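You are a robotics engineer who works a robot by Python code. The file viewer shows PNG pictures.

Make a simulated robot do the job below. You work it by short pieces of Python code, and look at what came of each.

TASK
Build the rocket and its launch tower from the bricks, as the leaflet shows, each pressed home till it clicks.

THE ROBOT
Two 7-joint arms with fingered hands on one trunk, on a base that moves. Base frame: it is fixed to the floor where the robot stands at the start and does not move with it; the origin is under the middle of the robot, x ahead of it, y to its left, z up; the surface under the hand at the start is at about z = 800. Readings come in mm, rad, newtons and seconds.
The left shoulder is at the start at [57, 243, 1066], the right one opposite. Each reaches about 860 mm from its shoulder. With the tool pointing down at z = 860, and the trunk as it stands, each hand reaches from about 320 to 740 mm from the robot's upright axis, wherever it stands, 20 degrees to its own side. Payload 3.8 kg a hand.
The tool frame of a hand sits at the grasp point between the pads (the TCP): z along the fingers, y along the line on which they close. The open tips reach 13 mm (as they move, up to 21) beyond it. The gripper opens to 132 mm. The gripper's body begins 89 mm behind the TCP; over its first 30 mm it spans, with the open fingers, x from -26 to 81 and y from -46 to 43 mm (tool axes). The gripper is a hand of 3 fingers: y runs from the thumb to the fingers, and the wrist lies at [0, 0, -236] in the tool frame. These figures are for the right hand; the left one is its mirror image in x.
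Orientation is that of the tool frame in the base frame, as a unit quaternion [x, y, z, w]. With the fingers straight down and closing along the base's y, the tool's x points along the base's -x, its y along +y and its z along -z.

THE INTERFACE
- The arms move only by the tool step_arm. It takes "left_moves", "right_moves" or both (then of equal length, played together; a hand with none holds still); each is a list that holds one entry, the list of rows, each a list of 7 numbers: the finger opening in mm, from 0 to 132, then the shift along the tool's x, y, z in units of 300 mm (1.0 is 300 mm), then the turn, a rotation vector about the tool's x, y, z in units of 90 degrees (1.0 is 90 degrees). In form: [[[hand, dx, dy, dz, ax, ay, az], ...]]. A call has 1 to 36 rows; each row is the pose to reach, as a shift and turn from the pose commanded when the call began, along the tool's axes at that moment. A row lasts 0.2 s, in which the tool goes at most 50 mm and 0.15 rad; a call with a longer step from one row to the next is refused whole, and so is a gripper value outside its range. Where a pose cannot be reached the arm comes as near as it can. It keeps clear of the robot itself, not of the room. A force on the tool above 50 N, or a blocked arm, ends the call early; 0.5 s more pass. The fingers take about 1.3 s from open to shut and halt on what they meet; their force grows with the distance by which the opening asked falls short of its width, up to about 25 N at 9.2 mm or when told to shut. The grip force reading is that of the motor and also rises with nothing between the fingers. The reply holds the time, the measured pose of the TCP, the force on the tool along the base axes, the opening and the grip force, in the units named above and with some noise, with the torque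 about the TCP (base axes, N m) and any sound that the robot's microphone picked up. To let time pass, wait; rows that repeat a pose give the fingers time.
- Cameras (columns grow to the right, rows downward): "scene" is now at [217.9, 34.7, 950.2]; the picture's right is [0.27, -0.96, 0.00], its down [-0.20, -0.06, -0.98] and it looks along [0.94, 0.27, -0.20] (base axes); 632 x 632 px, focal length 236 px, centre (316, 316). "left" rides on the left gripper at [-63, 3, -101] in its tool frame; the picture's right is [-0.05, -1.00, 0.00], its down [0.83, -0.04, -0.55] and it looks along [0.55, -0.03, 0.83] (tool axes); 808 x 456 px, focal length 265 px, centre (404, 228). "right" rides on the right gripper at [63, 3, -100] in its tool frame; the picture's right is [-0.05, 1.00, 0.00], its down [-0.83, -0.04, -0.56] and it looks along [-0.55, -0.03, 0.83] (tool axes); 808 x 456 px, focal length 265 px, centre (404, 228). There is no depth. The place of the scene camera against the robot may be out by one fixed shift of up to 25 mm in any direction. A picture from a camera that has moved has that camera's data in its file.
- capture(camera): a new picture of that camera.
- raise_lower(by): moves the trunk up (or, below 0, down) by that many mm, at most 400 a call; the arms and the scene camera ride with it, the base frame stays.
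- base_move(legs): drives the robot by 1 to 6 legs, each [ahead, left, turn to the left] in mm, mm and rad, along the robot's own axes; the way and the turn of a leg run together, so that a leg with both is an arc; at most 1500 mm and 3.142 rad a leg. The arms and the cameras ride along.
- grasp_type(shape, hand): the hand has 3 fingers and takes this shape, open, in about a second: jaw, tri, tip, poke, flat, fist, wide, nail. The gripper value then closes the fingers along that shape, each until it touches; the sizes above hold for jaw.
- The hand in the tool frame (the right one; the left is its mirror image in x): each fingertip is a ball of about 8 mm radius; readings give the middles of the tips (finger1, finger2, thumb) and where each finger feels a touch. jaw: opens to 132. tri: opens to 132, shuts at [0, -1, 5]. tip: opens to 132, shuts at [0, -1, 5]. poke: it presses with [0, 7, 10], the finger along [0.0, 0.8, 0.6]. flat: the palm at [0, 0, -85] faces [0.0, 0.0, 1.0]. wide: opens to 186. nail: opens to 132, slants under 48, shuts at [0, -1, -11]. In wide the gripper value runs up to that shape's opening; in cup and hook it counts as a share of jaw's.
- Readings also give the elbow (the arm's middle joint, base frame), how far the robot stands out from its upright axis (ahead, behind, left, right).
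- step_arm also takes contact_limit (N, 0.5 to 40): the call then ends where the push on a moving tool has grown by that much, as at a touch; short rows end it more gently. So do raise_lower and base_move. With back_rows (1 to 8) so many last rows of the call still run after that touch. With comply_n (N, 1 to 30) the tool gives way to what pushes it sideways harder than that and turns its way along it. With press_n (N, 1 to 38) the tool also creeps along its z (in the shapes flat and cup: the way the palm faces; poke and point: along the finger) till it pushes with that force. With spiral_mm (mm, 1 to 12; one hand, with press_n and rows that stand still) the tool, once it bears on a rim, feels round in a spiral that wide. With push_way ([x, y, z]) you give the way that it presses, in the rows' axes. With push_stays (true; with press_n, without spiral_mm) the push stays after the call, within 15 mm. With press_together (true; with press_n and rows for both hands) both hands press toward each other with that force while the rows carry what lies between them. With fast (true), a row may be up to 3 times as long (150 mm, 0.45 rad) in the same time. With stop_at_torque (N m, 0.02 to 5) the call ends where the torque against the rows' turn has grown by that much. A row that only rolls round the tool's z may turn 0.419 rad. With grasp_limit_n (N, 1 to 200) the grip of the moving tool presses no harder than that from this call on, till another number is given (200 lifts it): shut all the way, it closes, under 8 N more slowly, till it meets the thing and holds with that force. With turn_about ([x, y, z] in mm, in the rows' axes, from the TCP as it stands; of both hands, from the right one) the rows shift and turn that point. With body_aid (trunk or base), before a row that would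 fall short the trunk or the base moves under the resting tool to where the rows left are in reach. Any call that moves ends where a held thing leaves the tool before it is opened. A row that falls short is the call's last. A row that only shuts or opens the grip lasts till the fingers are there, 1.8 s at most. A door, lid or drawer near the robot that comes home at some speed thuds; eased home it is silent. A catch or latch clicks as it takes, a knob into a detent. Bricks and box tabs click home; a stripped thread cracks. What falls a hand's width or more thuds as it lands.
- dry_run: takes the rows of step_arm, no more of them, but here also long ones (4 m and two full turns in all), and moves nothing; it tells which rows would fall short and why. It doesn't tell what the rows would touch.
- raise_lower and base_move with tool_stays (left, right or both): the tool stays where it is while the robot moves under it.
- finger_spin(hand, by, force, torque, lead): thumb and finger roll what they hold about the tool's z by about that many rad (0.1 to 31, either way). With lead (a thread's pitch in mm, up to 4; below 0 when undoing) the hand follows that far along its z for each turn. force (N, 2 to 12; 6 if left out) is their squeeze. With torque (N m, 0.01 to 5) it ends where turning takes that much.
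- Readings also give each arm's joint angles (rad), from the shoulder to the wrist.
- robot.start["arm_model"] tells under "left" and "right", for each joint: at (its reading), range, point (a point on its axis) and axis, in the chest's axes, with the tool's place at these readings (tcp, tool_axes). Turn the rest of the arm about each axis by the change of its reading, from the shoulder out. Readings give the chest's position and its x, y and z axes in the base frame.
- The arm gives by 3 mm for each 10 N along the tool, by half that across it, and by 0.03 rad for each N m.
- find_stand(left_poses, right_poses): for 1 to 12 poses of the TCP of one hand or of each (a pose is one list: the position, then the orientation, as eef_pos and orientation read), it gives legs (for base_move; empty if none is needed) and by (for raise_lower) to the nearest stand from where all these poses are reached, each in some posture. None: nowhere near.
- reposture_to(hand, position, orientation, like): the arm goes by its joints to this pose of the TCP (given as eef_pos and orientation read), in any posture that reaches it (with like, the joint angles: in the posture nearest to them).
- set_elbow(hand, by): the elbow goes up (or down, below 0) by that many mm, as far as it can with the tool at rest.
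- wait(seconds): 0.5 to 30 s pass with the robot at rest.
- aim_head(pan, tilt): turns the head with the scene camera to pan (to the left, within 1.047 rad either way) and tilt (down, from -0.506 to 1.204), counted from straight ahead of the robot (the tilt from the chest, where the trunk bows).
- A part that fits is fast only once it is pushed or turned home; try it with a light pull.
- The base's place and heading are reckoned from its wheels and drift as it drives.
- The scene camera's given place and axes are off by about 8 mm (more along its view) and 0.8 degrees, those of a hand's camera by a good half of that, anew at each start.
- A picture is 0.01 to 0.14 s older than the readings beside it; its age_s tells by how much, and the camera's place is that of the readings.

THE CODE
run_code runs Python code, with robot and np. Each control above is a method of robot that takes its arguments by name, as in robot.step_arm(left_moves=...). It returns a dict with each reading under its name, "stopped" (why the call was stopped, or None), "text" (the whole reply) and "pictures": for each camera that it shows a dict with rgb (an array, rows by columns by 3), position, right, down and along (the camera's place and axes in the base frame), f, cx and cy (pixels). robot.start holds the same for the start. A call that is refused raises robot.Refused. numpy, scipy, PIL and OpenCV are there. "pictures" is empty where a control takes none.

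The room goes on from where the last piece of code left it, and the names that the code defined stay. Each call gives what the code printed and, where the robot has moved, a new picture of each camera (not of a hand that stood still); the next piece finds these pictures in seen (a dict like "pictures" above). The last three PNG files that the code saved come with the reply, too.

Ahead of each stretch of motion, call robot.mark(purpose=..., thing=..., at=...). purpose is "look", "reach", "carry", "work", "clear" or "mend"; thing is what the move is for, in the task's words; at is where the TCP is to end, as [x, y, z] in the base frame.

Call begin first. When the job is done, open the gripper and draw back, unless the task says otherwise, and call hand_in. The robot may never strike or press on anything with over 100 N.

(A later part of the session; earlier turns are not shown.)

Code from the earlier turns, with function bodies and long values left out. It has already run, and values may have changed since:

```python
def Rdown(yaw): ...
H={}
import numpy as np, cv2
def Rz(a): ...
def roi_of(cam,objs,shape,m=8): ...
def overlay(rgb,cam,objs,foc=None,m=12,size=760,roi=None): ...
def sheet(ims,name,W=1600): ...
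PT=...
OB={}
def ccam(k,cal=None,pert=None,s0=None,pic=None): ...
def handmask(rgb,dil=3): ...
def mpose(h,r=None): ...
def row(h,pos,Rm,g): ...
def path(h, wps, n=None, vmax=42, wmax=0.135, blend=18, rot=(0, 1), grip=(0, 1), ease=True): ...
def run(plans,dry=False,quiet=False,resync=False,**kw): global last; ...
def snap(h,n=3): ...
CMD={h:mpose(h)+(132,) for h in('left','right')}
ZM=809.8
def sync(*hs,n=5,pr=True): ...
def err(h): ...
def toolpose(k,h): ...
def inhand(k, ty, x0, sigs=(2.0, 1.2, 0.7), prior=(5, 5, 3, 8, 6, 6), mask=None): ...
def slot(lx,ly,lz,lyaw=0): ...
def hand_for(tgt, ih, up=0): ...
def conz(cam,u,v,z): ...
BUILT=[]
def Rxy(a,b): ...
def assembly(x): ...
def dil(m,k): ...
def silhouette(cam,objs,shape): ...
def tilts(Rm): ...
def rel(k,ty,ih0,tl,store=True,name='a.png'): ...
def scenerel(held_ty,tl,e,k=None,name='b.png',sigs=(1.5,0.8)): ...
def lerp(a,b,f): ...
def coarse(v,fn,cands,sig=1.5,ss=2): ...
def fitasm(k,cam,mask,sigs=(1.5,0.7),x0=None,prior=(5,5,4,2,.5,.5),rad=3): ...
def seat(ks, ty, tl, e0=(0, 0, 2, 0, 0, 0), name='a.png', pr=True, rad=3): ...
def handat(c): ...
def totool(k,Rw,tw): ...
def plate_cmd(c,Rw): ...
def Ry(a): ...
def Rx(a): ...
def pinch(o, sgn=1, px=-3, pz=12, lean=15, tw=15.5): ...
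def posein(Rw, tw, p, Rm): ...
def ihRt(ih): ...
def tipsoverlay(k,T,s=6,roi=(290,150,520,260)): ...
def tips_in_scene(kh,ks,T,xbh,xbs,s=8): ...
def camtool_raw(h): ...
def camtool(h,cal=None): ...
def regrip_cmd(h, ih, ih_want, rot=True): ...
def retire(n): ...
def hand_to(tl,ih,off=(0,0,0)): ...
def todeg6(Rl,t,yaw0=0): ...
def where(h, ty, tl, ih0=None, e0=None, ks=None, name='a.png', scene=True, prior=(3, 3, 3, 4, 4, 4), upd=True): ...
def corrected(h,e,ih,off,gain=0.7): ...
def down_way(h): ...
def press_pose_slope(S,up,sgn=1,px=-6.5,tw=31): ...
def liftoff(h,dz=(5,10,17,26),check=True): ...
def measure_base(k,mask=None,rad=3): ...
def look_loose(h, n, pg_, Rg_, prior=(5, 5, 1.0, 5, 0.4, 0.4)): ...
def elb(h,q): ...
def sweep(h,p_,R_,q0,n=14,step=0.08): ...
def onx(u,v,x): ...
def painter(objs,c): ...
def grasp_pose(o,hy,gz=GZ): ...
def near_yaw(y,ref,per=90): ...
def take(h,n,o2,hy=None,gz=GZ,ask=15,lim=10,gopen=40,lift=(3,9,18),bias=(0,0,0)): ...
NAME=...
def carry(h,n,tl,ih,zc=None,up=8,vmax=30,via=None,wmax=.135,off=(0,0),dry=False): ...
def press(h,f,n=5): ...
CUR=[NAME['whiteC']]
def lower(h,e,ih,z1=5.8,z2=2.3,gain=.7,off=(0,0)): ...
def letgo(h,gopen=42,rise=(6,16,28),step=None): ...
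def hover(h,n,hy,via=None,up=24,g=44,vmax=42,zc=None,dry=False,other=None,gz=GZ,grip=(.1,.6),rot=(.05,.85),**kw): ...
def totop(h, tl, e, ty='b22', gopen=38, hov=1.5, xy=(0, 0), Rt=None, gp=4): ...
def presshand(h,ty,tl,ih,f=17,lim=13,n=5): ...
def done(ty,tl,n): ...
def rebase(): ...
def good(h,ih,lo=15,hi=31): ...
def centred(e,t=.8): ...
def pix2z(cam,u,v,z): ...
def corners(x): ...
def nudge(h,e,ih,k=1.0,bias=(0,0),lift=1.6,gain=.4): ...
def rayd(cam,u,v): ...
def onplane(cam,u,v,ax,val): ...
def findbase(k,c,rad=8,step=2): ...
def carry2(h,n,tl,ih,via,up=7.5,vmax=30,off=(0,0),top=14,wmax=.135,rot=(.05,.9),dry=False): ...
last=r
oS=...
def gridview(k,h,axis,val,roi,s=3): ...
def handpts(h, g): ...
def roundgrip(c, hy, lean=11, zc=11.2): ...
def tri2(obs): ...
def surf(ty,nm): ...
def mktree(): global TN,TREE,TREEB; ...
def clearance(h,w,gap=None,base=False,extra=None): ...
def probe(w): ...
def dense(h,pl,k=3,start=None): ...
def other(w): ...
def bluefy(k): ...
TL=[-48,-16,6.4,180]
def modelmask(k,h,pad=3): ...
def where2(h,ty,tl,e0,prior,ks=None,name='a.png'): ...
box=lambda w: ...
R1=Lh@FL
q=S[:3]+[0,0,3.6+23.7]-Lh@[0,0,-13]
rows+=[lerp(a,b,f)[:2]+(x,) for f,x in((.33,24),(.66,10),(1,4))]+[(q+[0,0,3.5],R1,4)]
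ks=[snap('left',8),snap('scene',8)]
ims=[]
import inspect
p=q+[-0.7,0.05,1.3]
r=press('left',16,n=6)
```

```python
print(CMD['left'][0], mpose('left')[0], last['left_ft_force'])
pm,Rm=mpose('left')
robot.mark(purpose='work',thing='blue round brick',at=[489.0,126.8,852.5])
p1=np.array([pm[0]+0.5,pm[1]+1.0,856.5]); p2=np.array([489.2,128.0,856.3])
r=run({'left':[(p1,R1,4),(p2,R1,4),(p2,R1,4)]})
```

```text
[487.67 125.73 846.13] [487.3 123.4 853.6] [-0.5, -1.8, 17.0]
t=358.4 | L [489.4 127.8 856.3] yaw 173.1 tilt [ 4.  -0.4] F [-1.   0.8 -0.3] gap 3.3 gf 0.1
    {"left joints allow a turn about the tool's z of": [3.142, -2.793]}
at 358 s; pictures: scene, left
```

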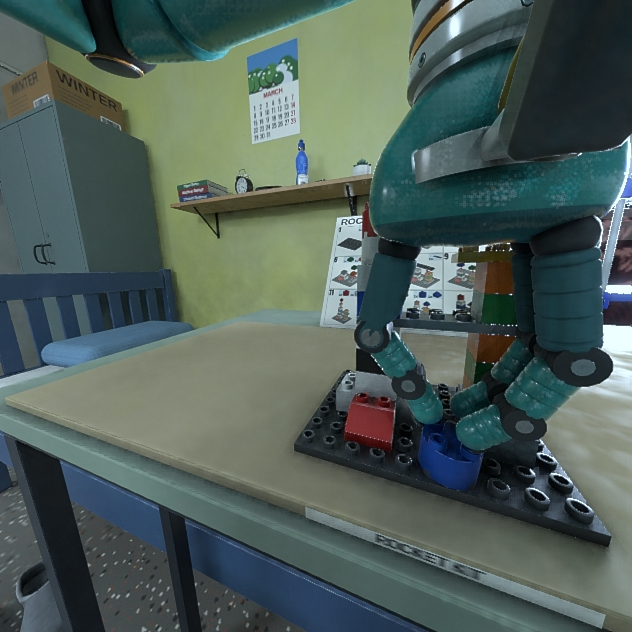

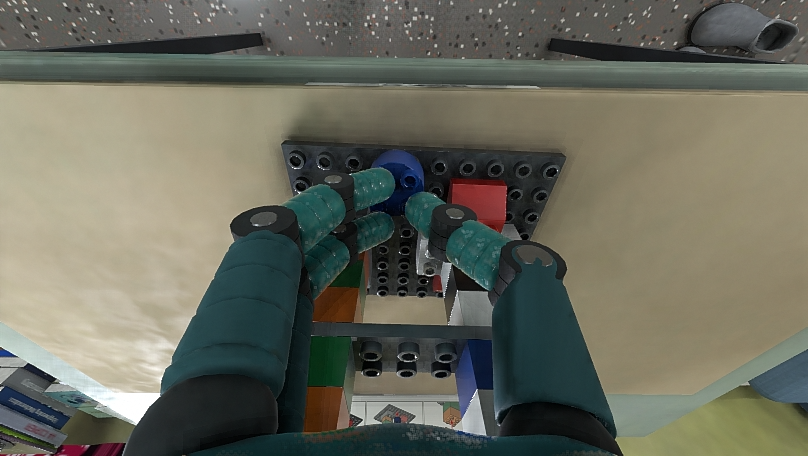

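```python
r=press('left',19,n=6)
print(r.get('heard'), [l for l in r['text'].split('\n') if 'heard' in l or 'sound' in l])
e,ih=where2('left','round',TL,np.array([0.1,0,0.7,0,0,0]),[1,1,4,.01,3,3])
```

```text
t=360.1 | L [490.5 125.2 851.8] yaw 173.1 tilt [ 4.3 -1.1] F [ 1.  -0.5 22.1] gap 3.2 gf 0.2
    {'left_mean force': [-0.19, -1.34, 14.94], 'left_touch': [[-12.1, 4.3, 12.7], [7.5, 5.3, 14.5], None], 'right_mean force': [0.08, 0.0, -0.07], "left joints allow a turn about the tool's z of": [3.142, -3.142]}
sync left shift [-1.13  2.51 -8.44] [10.   6.1  2.6] | meas-cmd [ 1.13 -2.51  8.44] [-10.   -6.1  -2.6]
None []
   L85 base [539.12 136.17 807.65  -6.67  -0.09   0.11] [15.3]
   S102 base [539.61 136.54 809.75  -6.65   0.05   0.04] [22.4]
brick-seat [ 0.24 -0.02  0.97  0.    0.87 -0.69] +- [0.07 0.05 0.1  0.01 0.21 0.2 ] [13.  11.3] 
  inhand [  2.17  -0.76 -35.05   0.12  -1.31  -3.7 ]
    alone L85 [ 0.26 -0.08  0.97  1.79]
    alone S102 [ 0.2   0.01  0.97 -1.83]
at 360 s; pictures: scene, left, a.png
```

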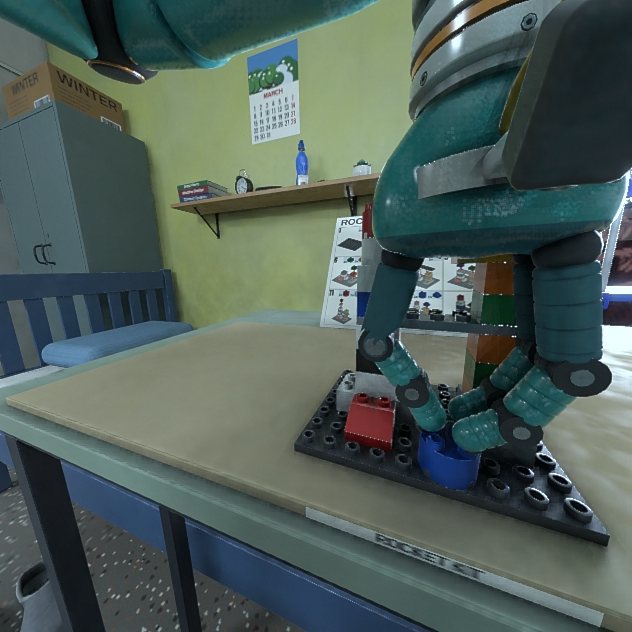

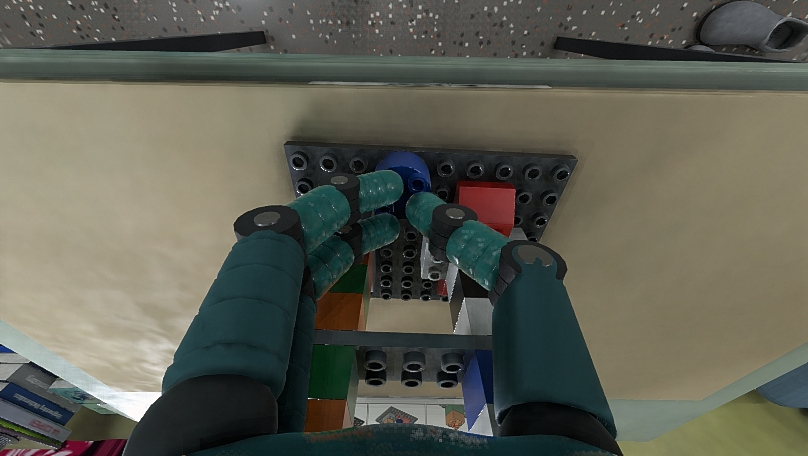

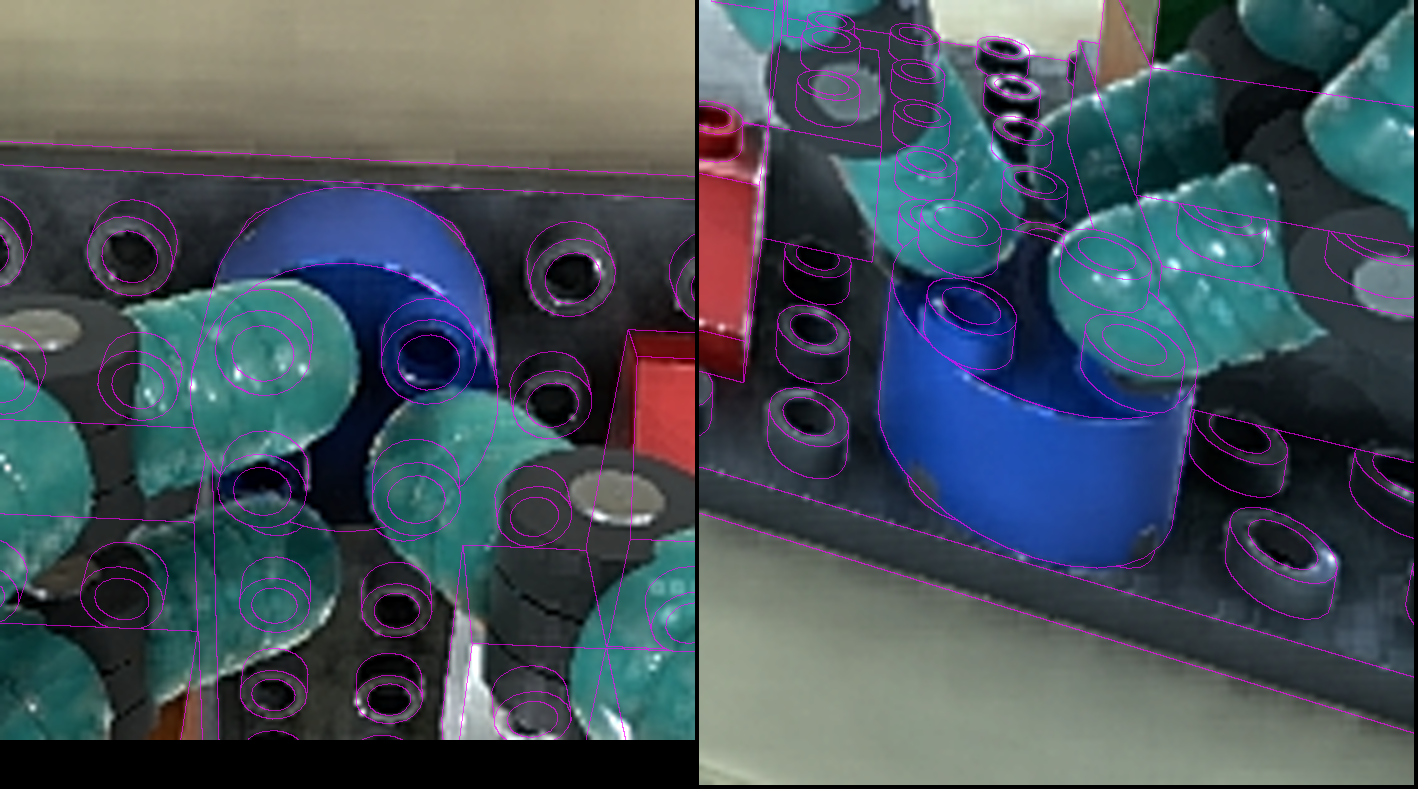

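```python
print(r['text'][:620])
pm,Rm=mpose('left');print(pm,CMD['left'][0])
print(clearance('left',(pm,Rm,4)), clearance('left',(pm,Rm,4),base=True))
for b in BUILT: print(b)
for i,t in enumerate(last['left_touch']):
    if t is not None:
        w=pm+Rm@np.array(t); b=OB['base']['x']; print(i,w,(w-b[:3])@Rz(b[3]))
for t in last['left_fingertips']:
    w=pm+Rm@np.array(t); print((w-b[:3])@Rz(b[3]))
```

```text
clock: 360.1
left_eef_pos: [490.5, 125.2, 851.8]
left_orientation: [0.997, -0.06, 0.038, 0.007]
left_ft_force: [1.0, -0.5, 22.1]
left_mean force: [-0.19, -1.34, 14.94]
left_moment: [-0.09, 0.17, 0.06]
left_finger_gap: 3.2
left_grasp_force: 0.2
left_shape: tip
left_fingertips: [[-12.2, 7.4, 3.5], [11.4, 8.2, 4.6], [0.0, -11.0, 4.3]]
left_touch: [[-12.1, 4.3, 12.7], [7.5, 5.3, 14.5], -]
left_joint angles: [2.239, 0.707, -1.534, 2.189, 1.63, -1.312, 0.265]
left_elbow: [548.1, 407.7, 1163.2]
right_eef_pos: [754.0, -34.3, 851.5]
right_orientation: [0.22, 0.966, 0.005, 0.132]
right_ft_force: [-0.6, 0.1, 0.4]
right_mean
[490.5 125.2 851.8] [489.37 127.71 843.36]
(6.0, 'grey', [13, 14, 3, 8]) (17.3, 'base', [-12, 10, 5, 8])
('b24', [0, 32, 6.4, 90], 'white24')
('slope', [np.float64(-32.0), np.float64(32.0), np.float64(6.4), np.float64(180.0)], 'red1')
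('slope', [np.float64(32.0), np.float64(32.0), np.float64(6.4), np.float64(0.0)], 'red2')
('b22', [np.float64(0.0), np.float64(32.0), np.float64(25.6), np.float64(0.0)], 'whiteC')
('b22', [0, 32, 44.8, 0], 'black')
('b24', [0, -48, 6.4, 0], 'grey')
('b22', [0, -48, 25.6, 0], 'orC')
('b22', [0, -48, 44.8, 0], 'green1')
('b22', [0, -48, 64.0, 180], 'orB')
('b22', [0, 32, 64.0, 180], 'whiteA')
('p28', [0, -16, 83.2, 90], 'long')
('b22', [0, -48, 89.6, 90], 'green2')
('b22', [0, 32, 89.6, 270], 'blue')
('b22', [0, -48, 108.8, 180], 'orA')
('b22', [0, 32, 108.8, 180], 'whiteB')
('round', [0, 32, 128.0, 90], 'whiteround')
('round', [0, 32, 147.2, 0], 'redround')
('p24', [0, -48, 128.0, -90], 'yellow')
0 [478.96 122.14 838.25] [-58.44 -21.37  28.46]
1 [498.37 118.78 837.97] [-38.76 -22.43  28.17]
[-59.25 -24.38  37.65]
[-35.64 -25.24  38.37]
[-46.97  -6.01  37.61]
at 360 s; pictures: none, as the robot has not moved
```

```python
from scipy.spatial.transform import Rotation as Rot
b=OB['base']['x'];Rb=Rz(b[3])
def cand(dx,dy,lean,z=38.0):
    # finger-line middle at local (-48+dx,-16+dy,z)
    R=Rot.from_rotvec(np.radians(lean-4.0)*(Rb@np.array([0,-1,0]))).as_matrix()@R1
    c=b[:3]+Rb@np.array([-48+dx,-16+dy,z]); p=c-R@np.array([-0.4,7.8,4.2]); return p,R
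for lean in (4,2,0):
    for dy in (0,3):
        p,R=cand(-1,dy,lean,36.5)
        print(lean,dy,p,(R[:,2]@Rb).round(3),clearance('left',(p,R,4)))
        S=handpts('left',4);L=(S[:,:3]@R.T+p-b[:3])@Rb;hi=L[:,2]>60
        d,j=TREE.query(L[hi]);d=d-S[hi,3];i=np.argmin(d);print('    upper',d[i].round(1),TN[j[i]],S[hi][i])
print((R1[:,2]@Rb))
```

```text
4 0 [489.98 134.1  850.51] [ 0.07 -0.   -1.  ] (8.7, 'yellow', [42, 10, -106, 2])
    upper 8.7 yellow [  42.    10.  -106.     2.5]
4 3 [490.33 137.07 850.51] [ 0.07 -0.   -1.  ] (8.9, 'redround', [42, -10, -121, 2])
    upper 8.9 redround [  42.   -10.  -121.     2.5]
2 0 [490.13 134.08 850.51] [ 0.04 -0.   -1.  ] (6.9, 'yellow', [42, 10, -106, 2])
    upper 6.9 yellow [  42.    10.  -106.     2.5]
2 3 [490.48 137.06 850.51] [ 0.04 -0.   -1.  ] (7.8, 'yellow', [42, 10, -106, 2])
    upper 7.8 yellow [  42.    10.  -106.     2.5]
0 0 [490.27 134.06 850.5 ] [ 0. -0. -1.] (5.4, 'yellow', [42, 10, -106, 2])
    upper 5.4 yellow [  42.    10.  -106.     2.5]
0 3 [490.63 137.04 850.5 ] [ 0. -0. -1.] (4.7, 'redround', [18, -18, -120, 10])
    upper 4.7 redround [  18.44  -18.29 -120.     10.  ]
[ 0.07 -0.   -1.  ]
at 360 s; pictures: none, as the robot has not moved
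```

```python
p,R2=cand(-1.2,1.5,2,39.6);pm,Rm=mpose('left')
robot.mark(purpose='work',thing='blue round brick',at=(p-[0,0,3]).tolist())
rows=[(np.r_[pm[0],pm[1]+1.5,855.5],R1,4),(np.r_[p[0],p[1]-3,855.8],R2,4),(p,R2,4)]
r=run({'left':rows})
print(clearance('left',(*mpose('left'),4)))
r=press('left',18,n=7)
print(r['left_moment'],r.get('heard'))
e,ih=where2('left','round',TL,np.array([0.1,0,0.5,0,0,0]),[1,1,4,.01,3,3])
```

```text
Traceback (most recent call last):
  File "code217", line 1, in <module>
    p,R2=cand(-1.2,1.5,2,39.6);pm,Rm=mpose('left')
                                     ~~~~~^^^^^^^^
AttributeError: 'numpy.ndarray' object has no attribute 'from_quat'
at 360 s; pictures: none, as the robot has not moved
```

```python
import dis,types
from scipy.spatial.transform import Rotation
def gl(code):
    s={i.argval for i in dis.get_instructions(code) if i.opname=='LOAD_GLOBAL'}
    for c in code.co_consts:
        if isinstance(c,types.CodeType): s|=gl(c)
    return s
chk={'R','S','L','Rb','Rot','b','d','j','i','hi','p','w','t','f','e','ih','r','p1','p2','R2','pm','Rm','lean','dy','cand','rows'}
for n_,f_ in list(globals().items()):
    if isinstance(f_,types.FunctionType) and f_.__globals__ is globals():
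        u=gl(f_.__code__)&chk
        if u: print(n_,u)
```

```text
fk {'R'}
Rdown {'R'}
ik {'R'}
quat {'R'}
adj {'R'}
measure {'R'}
mpose {'R'}
row {'R'}
path {'R'}
sync {'R'}
err {'R'}
inhand {'R'}
Rxy {'R'}
corrected {'R'}
lerp {'R'}
Ry {'R'}
Rx {'R'}
regrip_cmd {'R'}
cand {'Rb', 'b', 'Rot'}
at 360 s; pictures: none, as the robot has not moved
```

```python
R=Rotation
p,R2=cand(-1.2,1.5,2,39.6);pm,Rm=mpose('left');print(p,pm)
robot.mark(purpose='work',thing='blue round brick',at=(p-[0,0,3]).tolist())
rows=[(np.r_[pm[0],pm[1]+1.5,855.5],R1,4),(np.r_[p[0],p[1]-3,855.8],R2,4),(p,R2,4)]
r=run({'left':rows})
print(clearance('left',(*mpose('left'),4)))
r=press('left',18,n=7)
print(r['left_moment'],r.get('heard'))
e,ih=where2('left','round',TL,np.array([0.1,0,0.5,0,0,0]),[1,1,4,.01,3,3])
```

```text
[490.11 135.59 853.61] [490.5 125.2 851.8]
t=361.2 | L [490.3 134.8 855.9] yaw 173.2 tilt [ 2.  -0.6] F [-0.2 -1.5  4. ] gap 3.3 gf 0.1
    {'left_touch': [[-11.2, 16.0, 17.0], None, None], "left joints allow a turn about the tool's z of": [3.142, -2.793]}
(8.8, 'redround', [18, -18, -102, 10])
t=363.1 | L [490.1 134.2 849. ] yaw 173.2 tilt [ 2.4 -0.8] F [ 0.8  1.  19.6] gap 3.5 gf 0.2
    {'left_mean force': [0.61, -0.28, 14.37], 'left_touch': [[-8.0, 10.0, 10.6], [8.7, 9.8, 10.0], None], 'right_mean force': [-0.18, -0.13, 0.18], "left joints allow a turn about the tool's z of": [3.142, -2.793], 'heard': 'click'}
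sync left shift [-0.66  1.16 -8.14] [10.5  6.5  0.7] | meas-cmd [ 0.66 -1.16  8.14] [-10.5  -6.5  -0.7]
[-0.22, 0.06, 0.06] click
   L86 base [538.9  137.5  808.71  -6.59  -0.12   0.07] [15.5]
   S103 base [539.56 136.61 809.84  -6.66   0.01   0.04] [23.4]
brick-seat [ 0.23 -0.13  0.38 -0.   -0.24  0.01] +- [0.08 0.05 0.11 0.01 0.25 0.36] [ 8.8 10.4] 
  inhand [ -0.1    7.93 -32.29   0.06  -0.3   -2.51]
    alone L86 [ 0.23 -0.14  0.38  0.23]
    alone S103 [ 0.28 -0.13  0.38 -2.82]
at 363 s; pictures: scene, left, a.png
```

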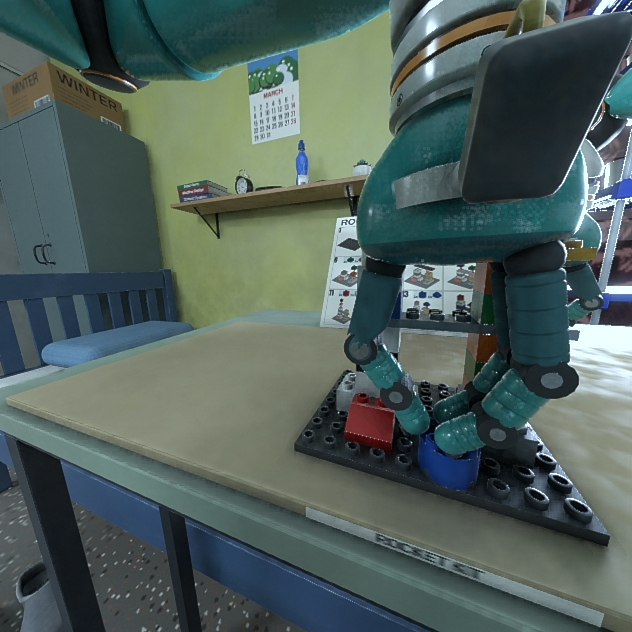

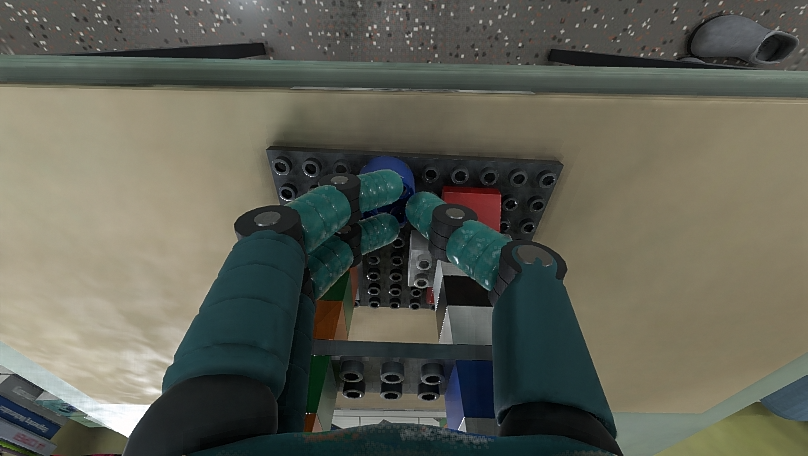

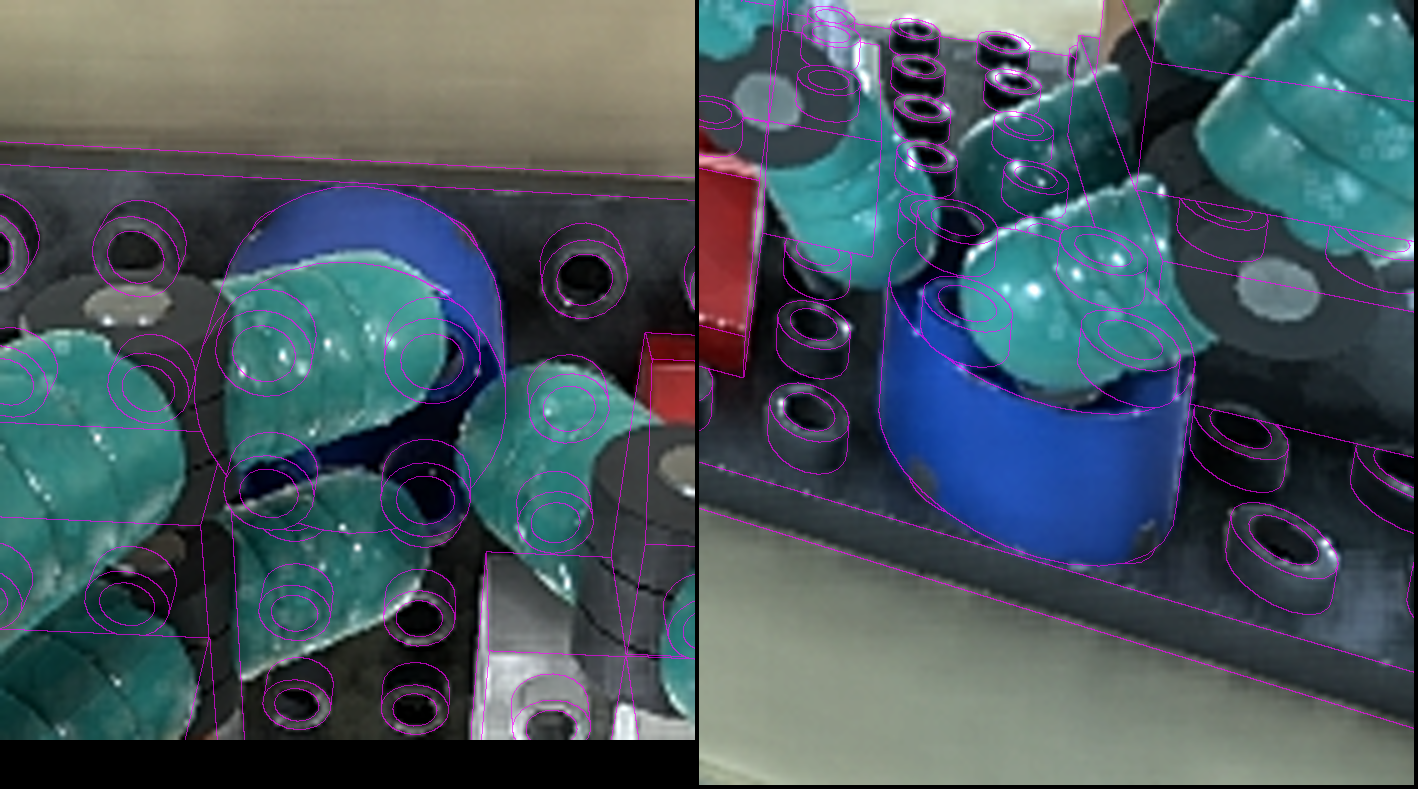

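```python
done('round',TL,'blueround')
pm,Rm=mpose('left');p0=np.r_[CMD['left'][0][:2]*0.5+pm[:2]*0.5,pm[2]]
rows=[(p0+[0,0,z]+[-x,0,0],R2,4) for z,x in ((-1,0),(3,0),(6,0),(10,0),(16,1),(26,3))]
print([clearance('left',w)[:2] for w in rows])
robot.mark(purpose='clear',thing='blue round brick',at=rows[-1][0].tolist())
r=run({'left':rows})
rebase();mktree();print(OB['base']['x'])
```

```text
[(4.7, 'yellow'), (8.5, 'yellow'), (9.3, 'redround'), (9.3, 'redround'), (10.3, 'redround'), (12.3, 'redround')]
t=364.8 | L [486.8 134.6 876. ] yaw 173.1 tilt [ 2.2 -0.2] F [-0.2  0.4  0.1] gap 3.3 gf 0.1
    {"left joints allow a turn about the tool's z of": [3.142, -2.793]}
S104 base [540.29 131.48 809.09  -7.16  -1.37  -0.37] [27.4]
[540.29 131.48 809.8   -7.16]
at 365 s; pictures: scene, left
```

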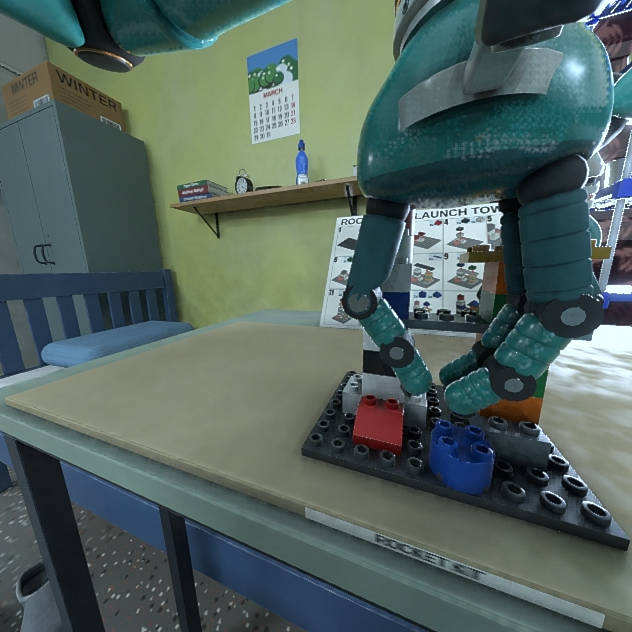

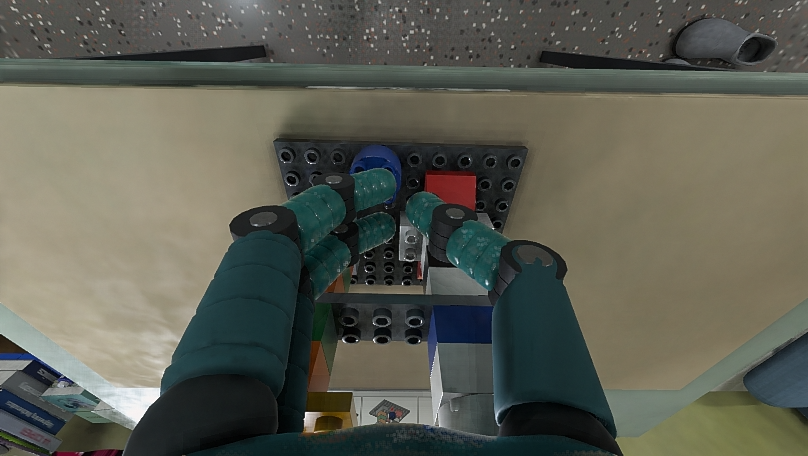

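```python
k=snap('scene',4)
xb=findbase(k,[540,130,809.8,-7],4,2)
print(xb)
```

```text
S105 [540.  130.  809.8  -7.    0.    0. ] [538.89 131.46 809.2   -5.02   0.93   0.45] [26.5]
[538.89 131.46 809.2   -5.02   0.93   0.45]
at 365 s; pictures: none, as the robot has not moved
```

```python
res=[]
for c in ([538,126,809.8,-7],[536,126,809.8,-4],[540,126,809.8,-10]):
    res.append(findbase(k,c,6,2))
kl=snap('left',4)
xl=findbase(kl,res[0][:4],6,2)
ims=[]
for kk,xx in ((k,res[0]),(kl,xl)):
    cam=ccam(kk);A=assembly(xx);ims.append(overlay(H[kk]['rgb'],cam,A,roi=roi_of(cam,A[:1],H[kk]['rgb'].shape,25),size=840))
sheet(ims,'a.png',1700)
```

```text
S105 [540.  130.  809.8  -7.    0.    0. ] [538.89 131.46 809.2   -5.02   0.93   0.45] [26.5]
S105 [538.  132.  809.8  -4.    0.    0. ] [538.6  131.56 809.29  -4.98   0.94   0.61] [26.6]
S105 [536.  132.  809.8 -10.    0.    0. ] [539.87 131.55 808.19  -4.9    1.77   0.32] [27.4]
L87 [538.89 131.46 809.2   -5.02   0.     0.  ] [537.06 130.41 810.69  -5.8   -0.15   0.02] [16.9]
at 365 s; pictures: a.png
```

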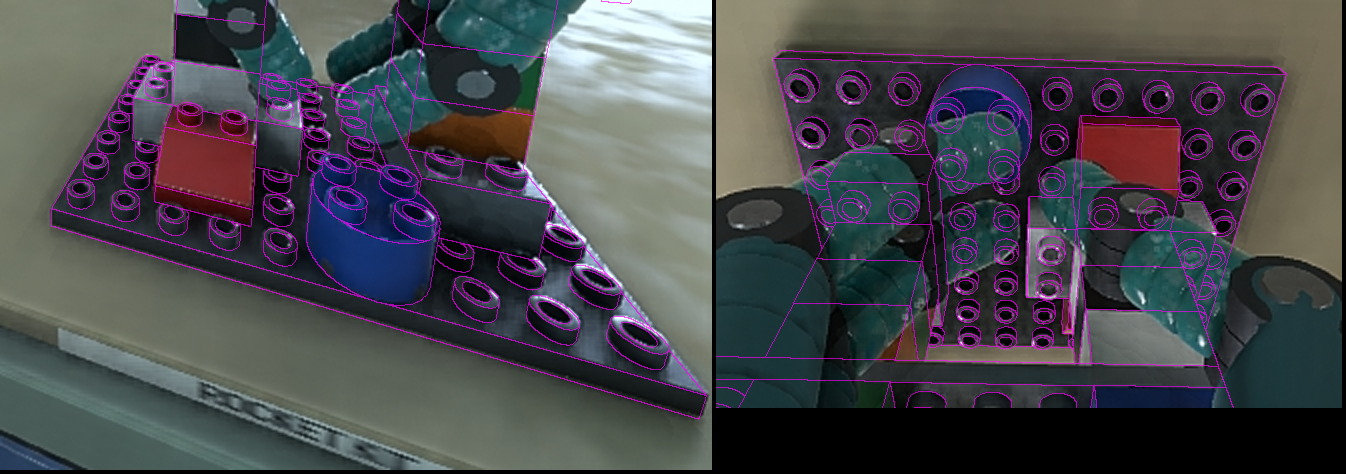

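```python
OB['base']['x'][[0,1,3]]=[538.3,131.0,-5.3];mktree()
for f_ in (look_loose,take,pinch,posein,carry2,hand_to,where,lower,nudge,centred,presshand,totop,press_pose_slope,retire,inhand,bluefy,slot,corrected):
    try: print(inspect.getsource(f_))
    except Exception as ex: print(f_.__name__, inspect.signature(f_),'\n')
print(OB.keys(), oS, OB['blueslope'])
```

```text
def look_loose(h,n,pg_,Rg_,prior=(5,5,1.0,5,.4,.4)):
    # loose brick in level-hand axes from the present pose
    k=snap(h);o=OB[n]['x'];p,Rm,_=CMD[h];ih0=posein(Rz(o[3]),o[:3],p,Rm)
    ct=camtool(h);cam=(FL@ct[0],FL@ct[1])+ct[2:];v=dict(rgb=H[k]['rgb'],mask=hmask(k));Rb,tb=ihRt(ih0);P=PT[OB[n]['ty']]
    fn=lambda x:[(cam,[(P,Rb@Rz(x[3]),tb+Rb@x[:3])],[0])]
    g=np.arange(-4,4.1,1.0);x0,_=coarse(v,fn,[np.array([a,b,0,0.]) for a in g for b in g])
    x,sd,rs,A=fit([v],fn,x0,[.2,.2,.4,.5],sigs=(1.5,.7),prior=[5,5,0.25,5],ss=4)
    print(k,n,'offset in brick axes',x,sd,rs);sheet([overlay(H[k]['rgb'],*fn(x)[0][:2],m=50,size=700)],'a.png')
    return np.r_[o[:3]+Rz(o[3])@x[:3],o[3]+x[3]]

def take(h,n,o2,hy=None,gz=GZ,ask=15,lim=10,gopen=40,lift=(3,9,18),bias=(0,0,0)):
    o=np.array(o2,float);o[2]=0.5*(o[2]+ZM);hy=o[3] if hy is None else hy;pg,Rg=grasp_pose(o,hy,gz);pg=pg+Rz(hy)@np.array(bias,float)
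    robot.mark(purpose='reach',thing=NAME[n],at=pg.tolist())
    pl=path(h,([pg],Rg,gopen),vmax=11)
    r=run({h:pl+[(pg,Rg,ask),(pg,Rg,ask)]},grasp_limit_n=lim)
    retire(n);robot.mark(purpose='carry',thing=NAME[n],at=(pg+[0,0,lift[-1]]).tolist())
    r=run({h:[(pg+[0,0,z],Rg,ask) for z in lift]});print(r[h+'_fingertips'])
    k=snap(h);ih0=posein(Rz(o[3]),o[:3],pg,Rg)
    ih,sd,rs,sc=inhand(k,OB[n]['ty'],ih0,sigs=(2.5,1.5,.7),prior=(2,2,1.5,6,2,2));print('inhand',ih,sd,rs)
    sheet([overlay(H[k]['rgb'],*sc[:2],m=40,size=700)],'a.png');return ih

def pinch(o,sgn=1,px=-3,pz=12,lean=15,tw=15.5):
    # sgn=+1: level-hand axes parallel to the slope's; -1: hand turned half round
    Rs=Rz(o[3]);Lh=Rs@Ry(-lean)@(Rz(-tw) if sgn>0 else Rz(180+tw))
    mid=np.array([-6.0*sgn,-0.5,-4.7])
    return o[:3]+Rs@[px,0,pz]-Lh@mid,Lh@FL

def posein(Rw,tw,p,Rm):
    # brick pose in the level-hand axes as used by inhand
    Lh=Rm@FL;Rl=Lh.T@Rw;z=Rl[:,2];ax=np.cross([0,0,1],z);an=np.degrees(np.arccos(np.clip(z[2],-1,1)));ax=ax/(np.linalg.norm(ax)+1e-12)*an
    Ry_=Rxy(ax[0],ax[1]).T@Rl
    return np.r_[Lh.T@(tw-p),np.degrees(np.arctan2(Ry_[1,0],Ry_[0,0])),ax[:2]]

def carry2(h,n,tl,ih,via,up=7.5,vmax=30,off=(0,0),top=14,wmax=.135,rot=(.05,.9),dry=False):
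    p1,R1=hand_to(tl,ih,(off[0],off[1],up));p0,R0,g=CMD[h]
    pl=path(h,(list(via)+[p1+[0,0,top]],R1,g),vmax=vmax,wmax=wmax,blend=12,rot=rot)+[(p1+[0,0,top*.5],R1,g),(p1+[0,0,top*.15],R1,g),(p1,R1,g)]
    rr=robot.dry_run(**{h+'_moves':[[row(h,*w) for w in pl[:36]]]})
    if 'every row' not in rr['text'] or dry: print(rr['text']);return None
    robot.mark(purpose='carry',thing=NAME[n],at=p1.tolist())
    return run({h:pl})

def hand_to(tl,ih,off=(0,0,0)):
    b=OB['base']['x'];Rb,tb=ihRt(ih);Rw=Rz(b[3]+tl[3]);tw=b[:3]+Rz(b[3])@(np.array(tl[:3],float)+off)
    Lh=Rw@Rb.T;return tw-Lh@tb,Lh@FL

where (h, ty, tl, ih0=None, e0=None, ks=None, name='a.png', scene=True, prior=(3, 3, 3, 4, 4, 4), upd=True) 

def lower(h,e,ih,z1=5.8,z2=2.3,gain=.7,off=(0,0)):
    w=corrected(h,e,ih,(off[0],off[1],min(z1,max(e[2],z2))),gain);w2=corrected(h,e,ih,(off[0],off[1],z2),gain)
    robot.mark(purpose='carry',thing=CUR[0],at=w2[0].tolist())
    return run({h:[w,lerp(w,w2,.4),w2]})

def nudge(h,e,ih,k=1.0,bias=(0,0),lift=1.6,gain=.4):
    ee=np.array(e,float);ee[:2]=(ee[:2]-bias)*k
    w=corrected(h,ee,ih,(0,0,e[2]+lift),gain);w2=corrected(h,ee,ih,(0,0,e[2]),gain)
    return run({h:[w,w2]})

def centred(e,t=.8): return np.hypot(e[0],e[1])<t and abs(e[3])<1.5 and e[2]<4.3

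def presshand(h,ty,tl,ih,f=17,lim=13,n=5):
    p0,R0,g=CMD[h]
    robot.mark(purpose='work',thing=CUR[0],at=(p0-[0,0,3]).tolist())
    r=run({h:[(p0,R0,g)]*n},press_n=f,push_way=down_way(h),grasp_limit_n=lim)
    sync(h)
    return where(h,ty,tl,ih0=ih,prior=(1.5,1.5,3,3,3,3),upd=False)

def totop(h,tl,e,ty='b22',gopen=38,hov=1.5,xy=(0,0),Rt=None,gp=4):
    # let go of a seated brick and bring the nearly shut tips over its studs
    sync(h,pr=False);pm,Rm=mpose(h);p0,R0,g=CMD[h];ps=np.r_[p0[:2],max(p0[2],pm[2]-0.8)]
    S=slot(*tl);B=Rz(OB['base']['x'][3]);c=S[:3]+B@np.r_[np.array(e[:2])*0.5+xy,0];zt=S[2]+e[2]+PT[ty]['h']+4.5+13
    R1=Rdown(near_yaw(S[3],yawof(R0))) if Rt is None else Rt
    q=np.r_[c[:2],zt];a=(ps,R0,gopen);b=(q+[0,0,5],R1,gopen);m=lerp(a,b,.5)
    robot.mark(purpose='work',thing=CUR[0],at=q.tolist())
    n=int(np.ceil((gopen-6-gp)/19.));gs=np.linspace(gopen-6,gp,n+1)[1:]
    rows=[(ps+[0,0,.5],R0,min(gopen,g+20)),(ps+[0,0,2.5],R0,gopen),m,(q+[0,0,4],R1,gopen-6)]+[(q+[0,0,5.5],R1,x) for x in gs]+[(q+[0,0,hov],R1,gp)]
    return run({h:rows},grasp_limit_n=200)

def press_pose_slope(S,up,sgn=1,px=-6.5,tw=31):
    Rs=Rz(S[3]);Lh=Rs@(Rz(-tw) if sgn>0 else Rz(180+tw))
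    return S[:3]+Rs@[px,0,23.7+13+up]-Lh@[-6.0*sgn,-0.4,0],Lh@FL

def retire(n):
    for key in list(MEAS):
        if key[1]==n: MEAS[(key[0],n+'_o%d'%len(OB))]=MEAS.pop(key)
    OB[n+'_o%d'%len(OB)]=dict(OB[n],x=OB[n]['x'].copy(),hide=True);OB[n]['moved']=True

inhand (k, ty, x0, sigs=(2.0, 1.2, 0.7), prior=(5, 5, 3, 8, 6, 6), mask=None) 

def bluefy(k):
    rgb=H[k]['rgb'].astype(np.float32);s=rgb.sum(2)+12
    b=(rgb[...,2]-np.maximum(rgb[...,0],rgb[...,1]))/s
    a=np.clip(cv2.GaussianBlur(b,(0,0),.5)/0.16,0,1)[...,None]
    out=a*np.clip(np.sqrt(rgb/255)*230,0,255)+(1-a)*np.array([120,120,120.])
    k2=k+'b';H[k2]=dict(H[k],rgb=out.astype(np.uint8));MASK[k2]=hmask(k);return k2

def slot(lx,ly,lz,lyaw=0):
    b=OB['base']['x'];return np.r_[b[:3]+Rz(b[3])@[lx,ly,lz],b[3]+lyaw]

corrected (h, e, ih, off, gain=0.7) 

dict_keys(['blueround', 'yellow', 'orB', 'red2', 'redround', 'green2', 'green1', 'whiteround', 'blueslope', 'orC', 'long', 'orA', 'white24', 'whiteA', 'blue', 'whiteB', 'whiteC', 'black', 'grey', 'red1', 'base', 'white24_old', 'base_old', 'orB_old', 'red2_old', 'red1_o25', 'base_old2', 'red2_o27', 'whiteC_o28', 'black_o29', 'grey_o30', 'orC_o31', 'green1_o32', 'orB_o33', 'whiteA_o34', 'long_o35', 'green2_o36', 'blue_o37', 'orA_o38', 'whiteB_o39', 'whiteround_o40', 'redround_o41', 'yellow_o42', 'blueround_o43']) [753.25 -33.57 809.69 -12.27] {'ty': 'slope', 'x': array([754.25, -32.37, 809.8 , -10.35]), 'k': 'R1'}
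at 365 s; pictures: none, as the robot has not moved
```

```python
OB['blueslope']['x']=np.array(oS,float)
o2=look_loose('right','blueslope',None,None);print(o2)
pL,RL,_=CMD['left']
Rp=Rdown(150)
plL=path('left',([np.array([472,160,895.]),np.array([470,270,950.]),np.array([560,385,1000.])],Rp,60),vmax=40,rot=(.45,1),grip=(.4,1))
print(len(plL));
for w in plL: print(w[0].round(0),w[2],clearance('left',w))
print(robot.dry_run(left_moves=[[row('left',*w) for w in plL]])['text'][:400])
print(CMD['right'][0],pinch(o2,1)[0])
```

```text
R71 blueslope offset in brick axes [ 0.11  0.37 -0.26  0.03] [0.12 0.04 0.15 0.16] [16.4]
[753.44 -33.23 809.44 -12.24]
10
[479. 148. 885.] 4.0 (12.9, 'redround', [42, -10, -106, 2])
[472. 174. 902.] 4.0 (32.4, 'redround', [42, 10, -106, 2])
[471. 206. 918.] 4.0 (36.9, 'whiteB', [14, 29, -5, 8])
[471. 239. 934.] 4.0 (42.4, 'redround', [14, 41, -39, 8])
[473. 271. 950.] 14.53645748982457 (58.8, 'redround', [14, 45, -41, 8])
[493. 299. 963.] 25.47625865305131 (72.8, 'redround', [14, 46, -35, 8])
[514. 326. 974.] 36.26492782397277 (93.4, 'redround', [14, 47, -29, 8])
[535. 353. 986.] 47.05359699489424 (118.3, 'redround', [14, 49, -23, 8])
[552. 374. 995.] 55.6845323316314 (139.8, 'redround', [14, 51, -18, 8])
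[ 560.  385. 1000.] 60 (150.9, 'redround', [14, 53, -19, 8])
every row is in reach
left fingertips at the last pose, as now bent (base frame): [[544.0, 381.0, 995.0], [565.0, 370.0, 995.0], [566.0, 395.0, 996.0]]
[755.52 -33.75 851.87] [754.66 -34.65 827.51]
at 365 s; pictures: scene, a.png
```

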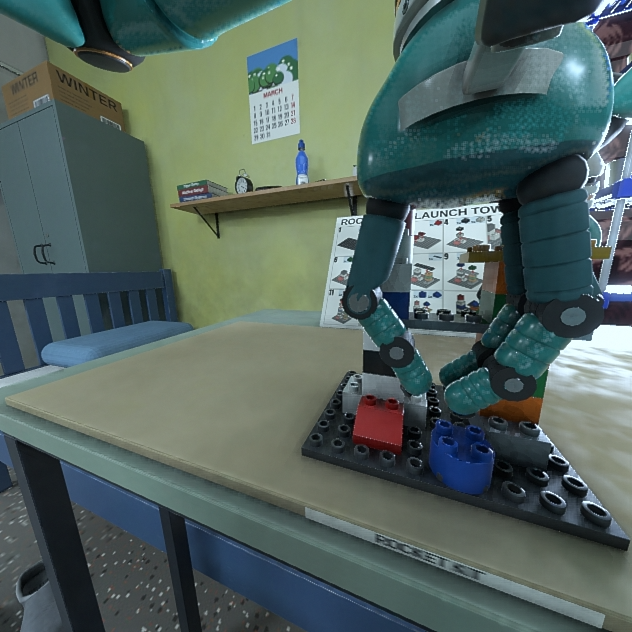

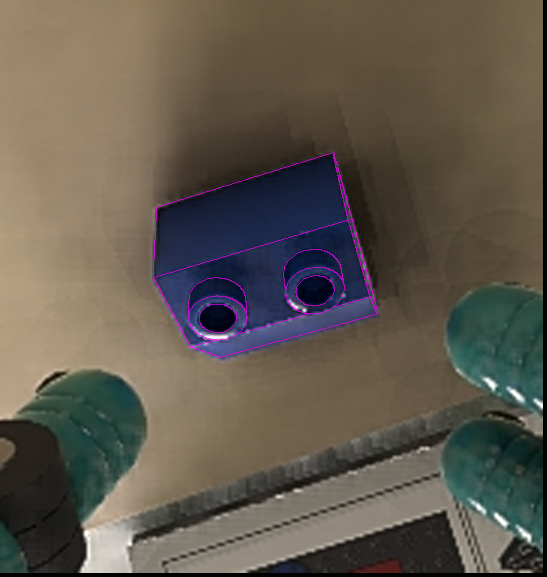

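```python
CUR[0]=NAME['blueslope'];print(CUR)
oS=np.array(o2,float);oS[2]=0.5*(oS[2]+ZM)
pg,Rg=pinch(oS,1)
plL=path('left',([np.array([471,150,892.]),np.array([470,270,950.]),np.array([560,385,1000.])],Rp,70),vmax=38,rot=(.45,1),grip=(.4,1))
print([clearance('left',w)[0] for w in plL])
plR=path('right',([pg],Rg,46),n=len(plL))
robot.mark(purpose='reach',thing=CUR[0],at=pg.tolist())
r=run({'left':plL,'right':plR})
print(mpose('right')[0]-pg)
```

```text
['blue slope brick']
[15.5, 33.2, 37.4, 42.3, 58.2, 71.7, 91.5, 115.5, 136.7, 147.8]
t=367.3 | L [ 560.1  384.1 1001.7] yaw 150.3 tilt [ 0.1 -0.1] F [-0.4 -0.5  0.4] gap 69.8 gf 0.1 | R [755.6 -34.7 826.8] yaw -27.4 tilt [14.6 -3.1] F [-0.7  0.3 -1. ] gap 45.1 gf 0.0
    {"left joints allow a turn about the tool's z of": [1.92, -4.014], "right joints allow a turn about the tool's z of": [3.316, -2.967]}
[ 0.94 -0.05 -0.89]
at 367 s; pictures: scene, right, left
```

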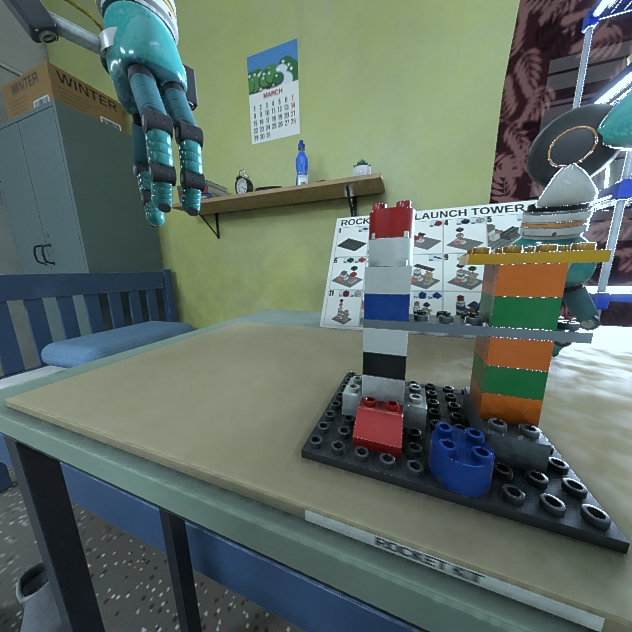

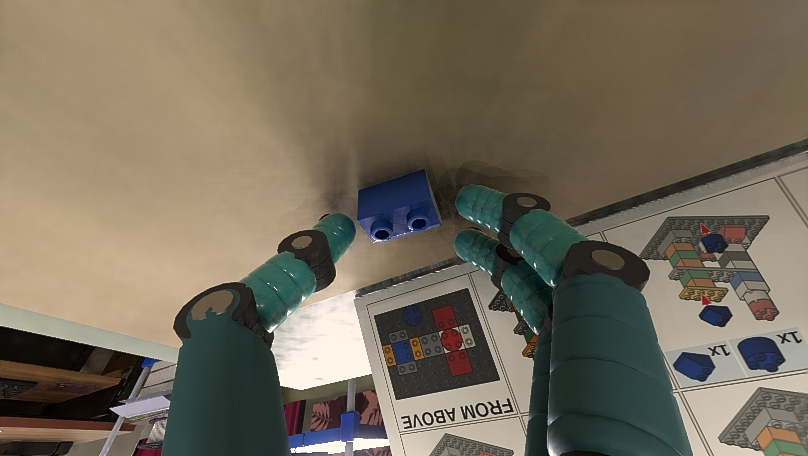

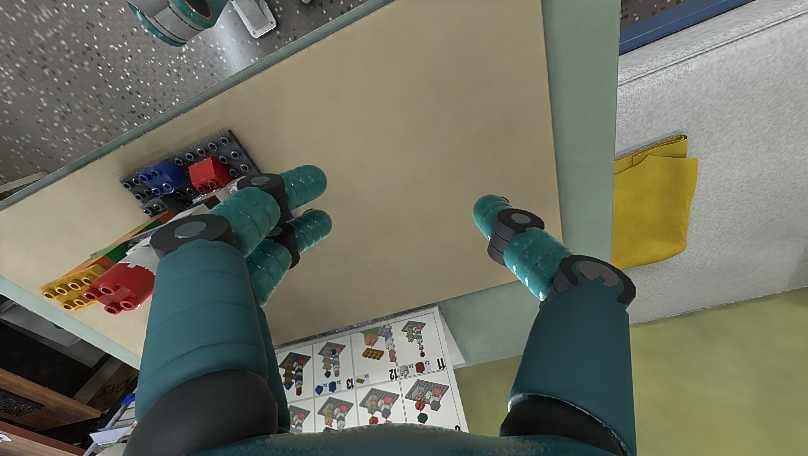

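```python
k=snap('right',8)
from PIL import Image
im=Image.fromarray(H[k]['rgb'].astype(np.uint8))
a=im.crop((350,260,530,440)).rotate(180).resize((900,900),Image.LANCZOS);b_=im.crop((630,190,808,410)).rotate(180).resize((728,900),Image.LANCZOS)
o=Image.new('RGB',(1640,900));o.paste(a,(0,0));o.paste(b_,(910,0));o.save('b.png')
ks=snap('scene',6);xb=findbase(ks,[538.3,131,809.8,-5.3],2,2)
cam=ccam(ks);A=assembly(xb);sheet([overlay(H[ks]['rgb'],cam,A,roi=roi_of(cam,A,H[ks]['rgb'].shape,15),size=1100)],'a.png')
```

```text
S106 [538.3 131.  809.8  -5.3   0.    0. ] [538.37 131.32 809.94  -5.54   0.3    0.19] [25.6]
at 367 s; pictures: b.png, a.png
```

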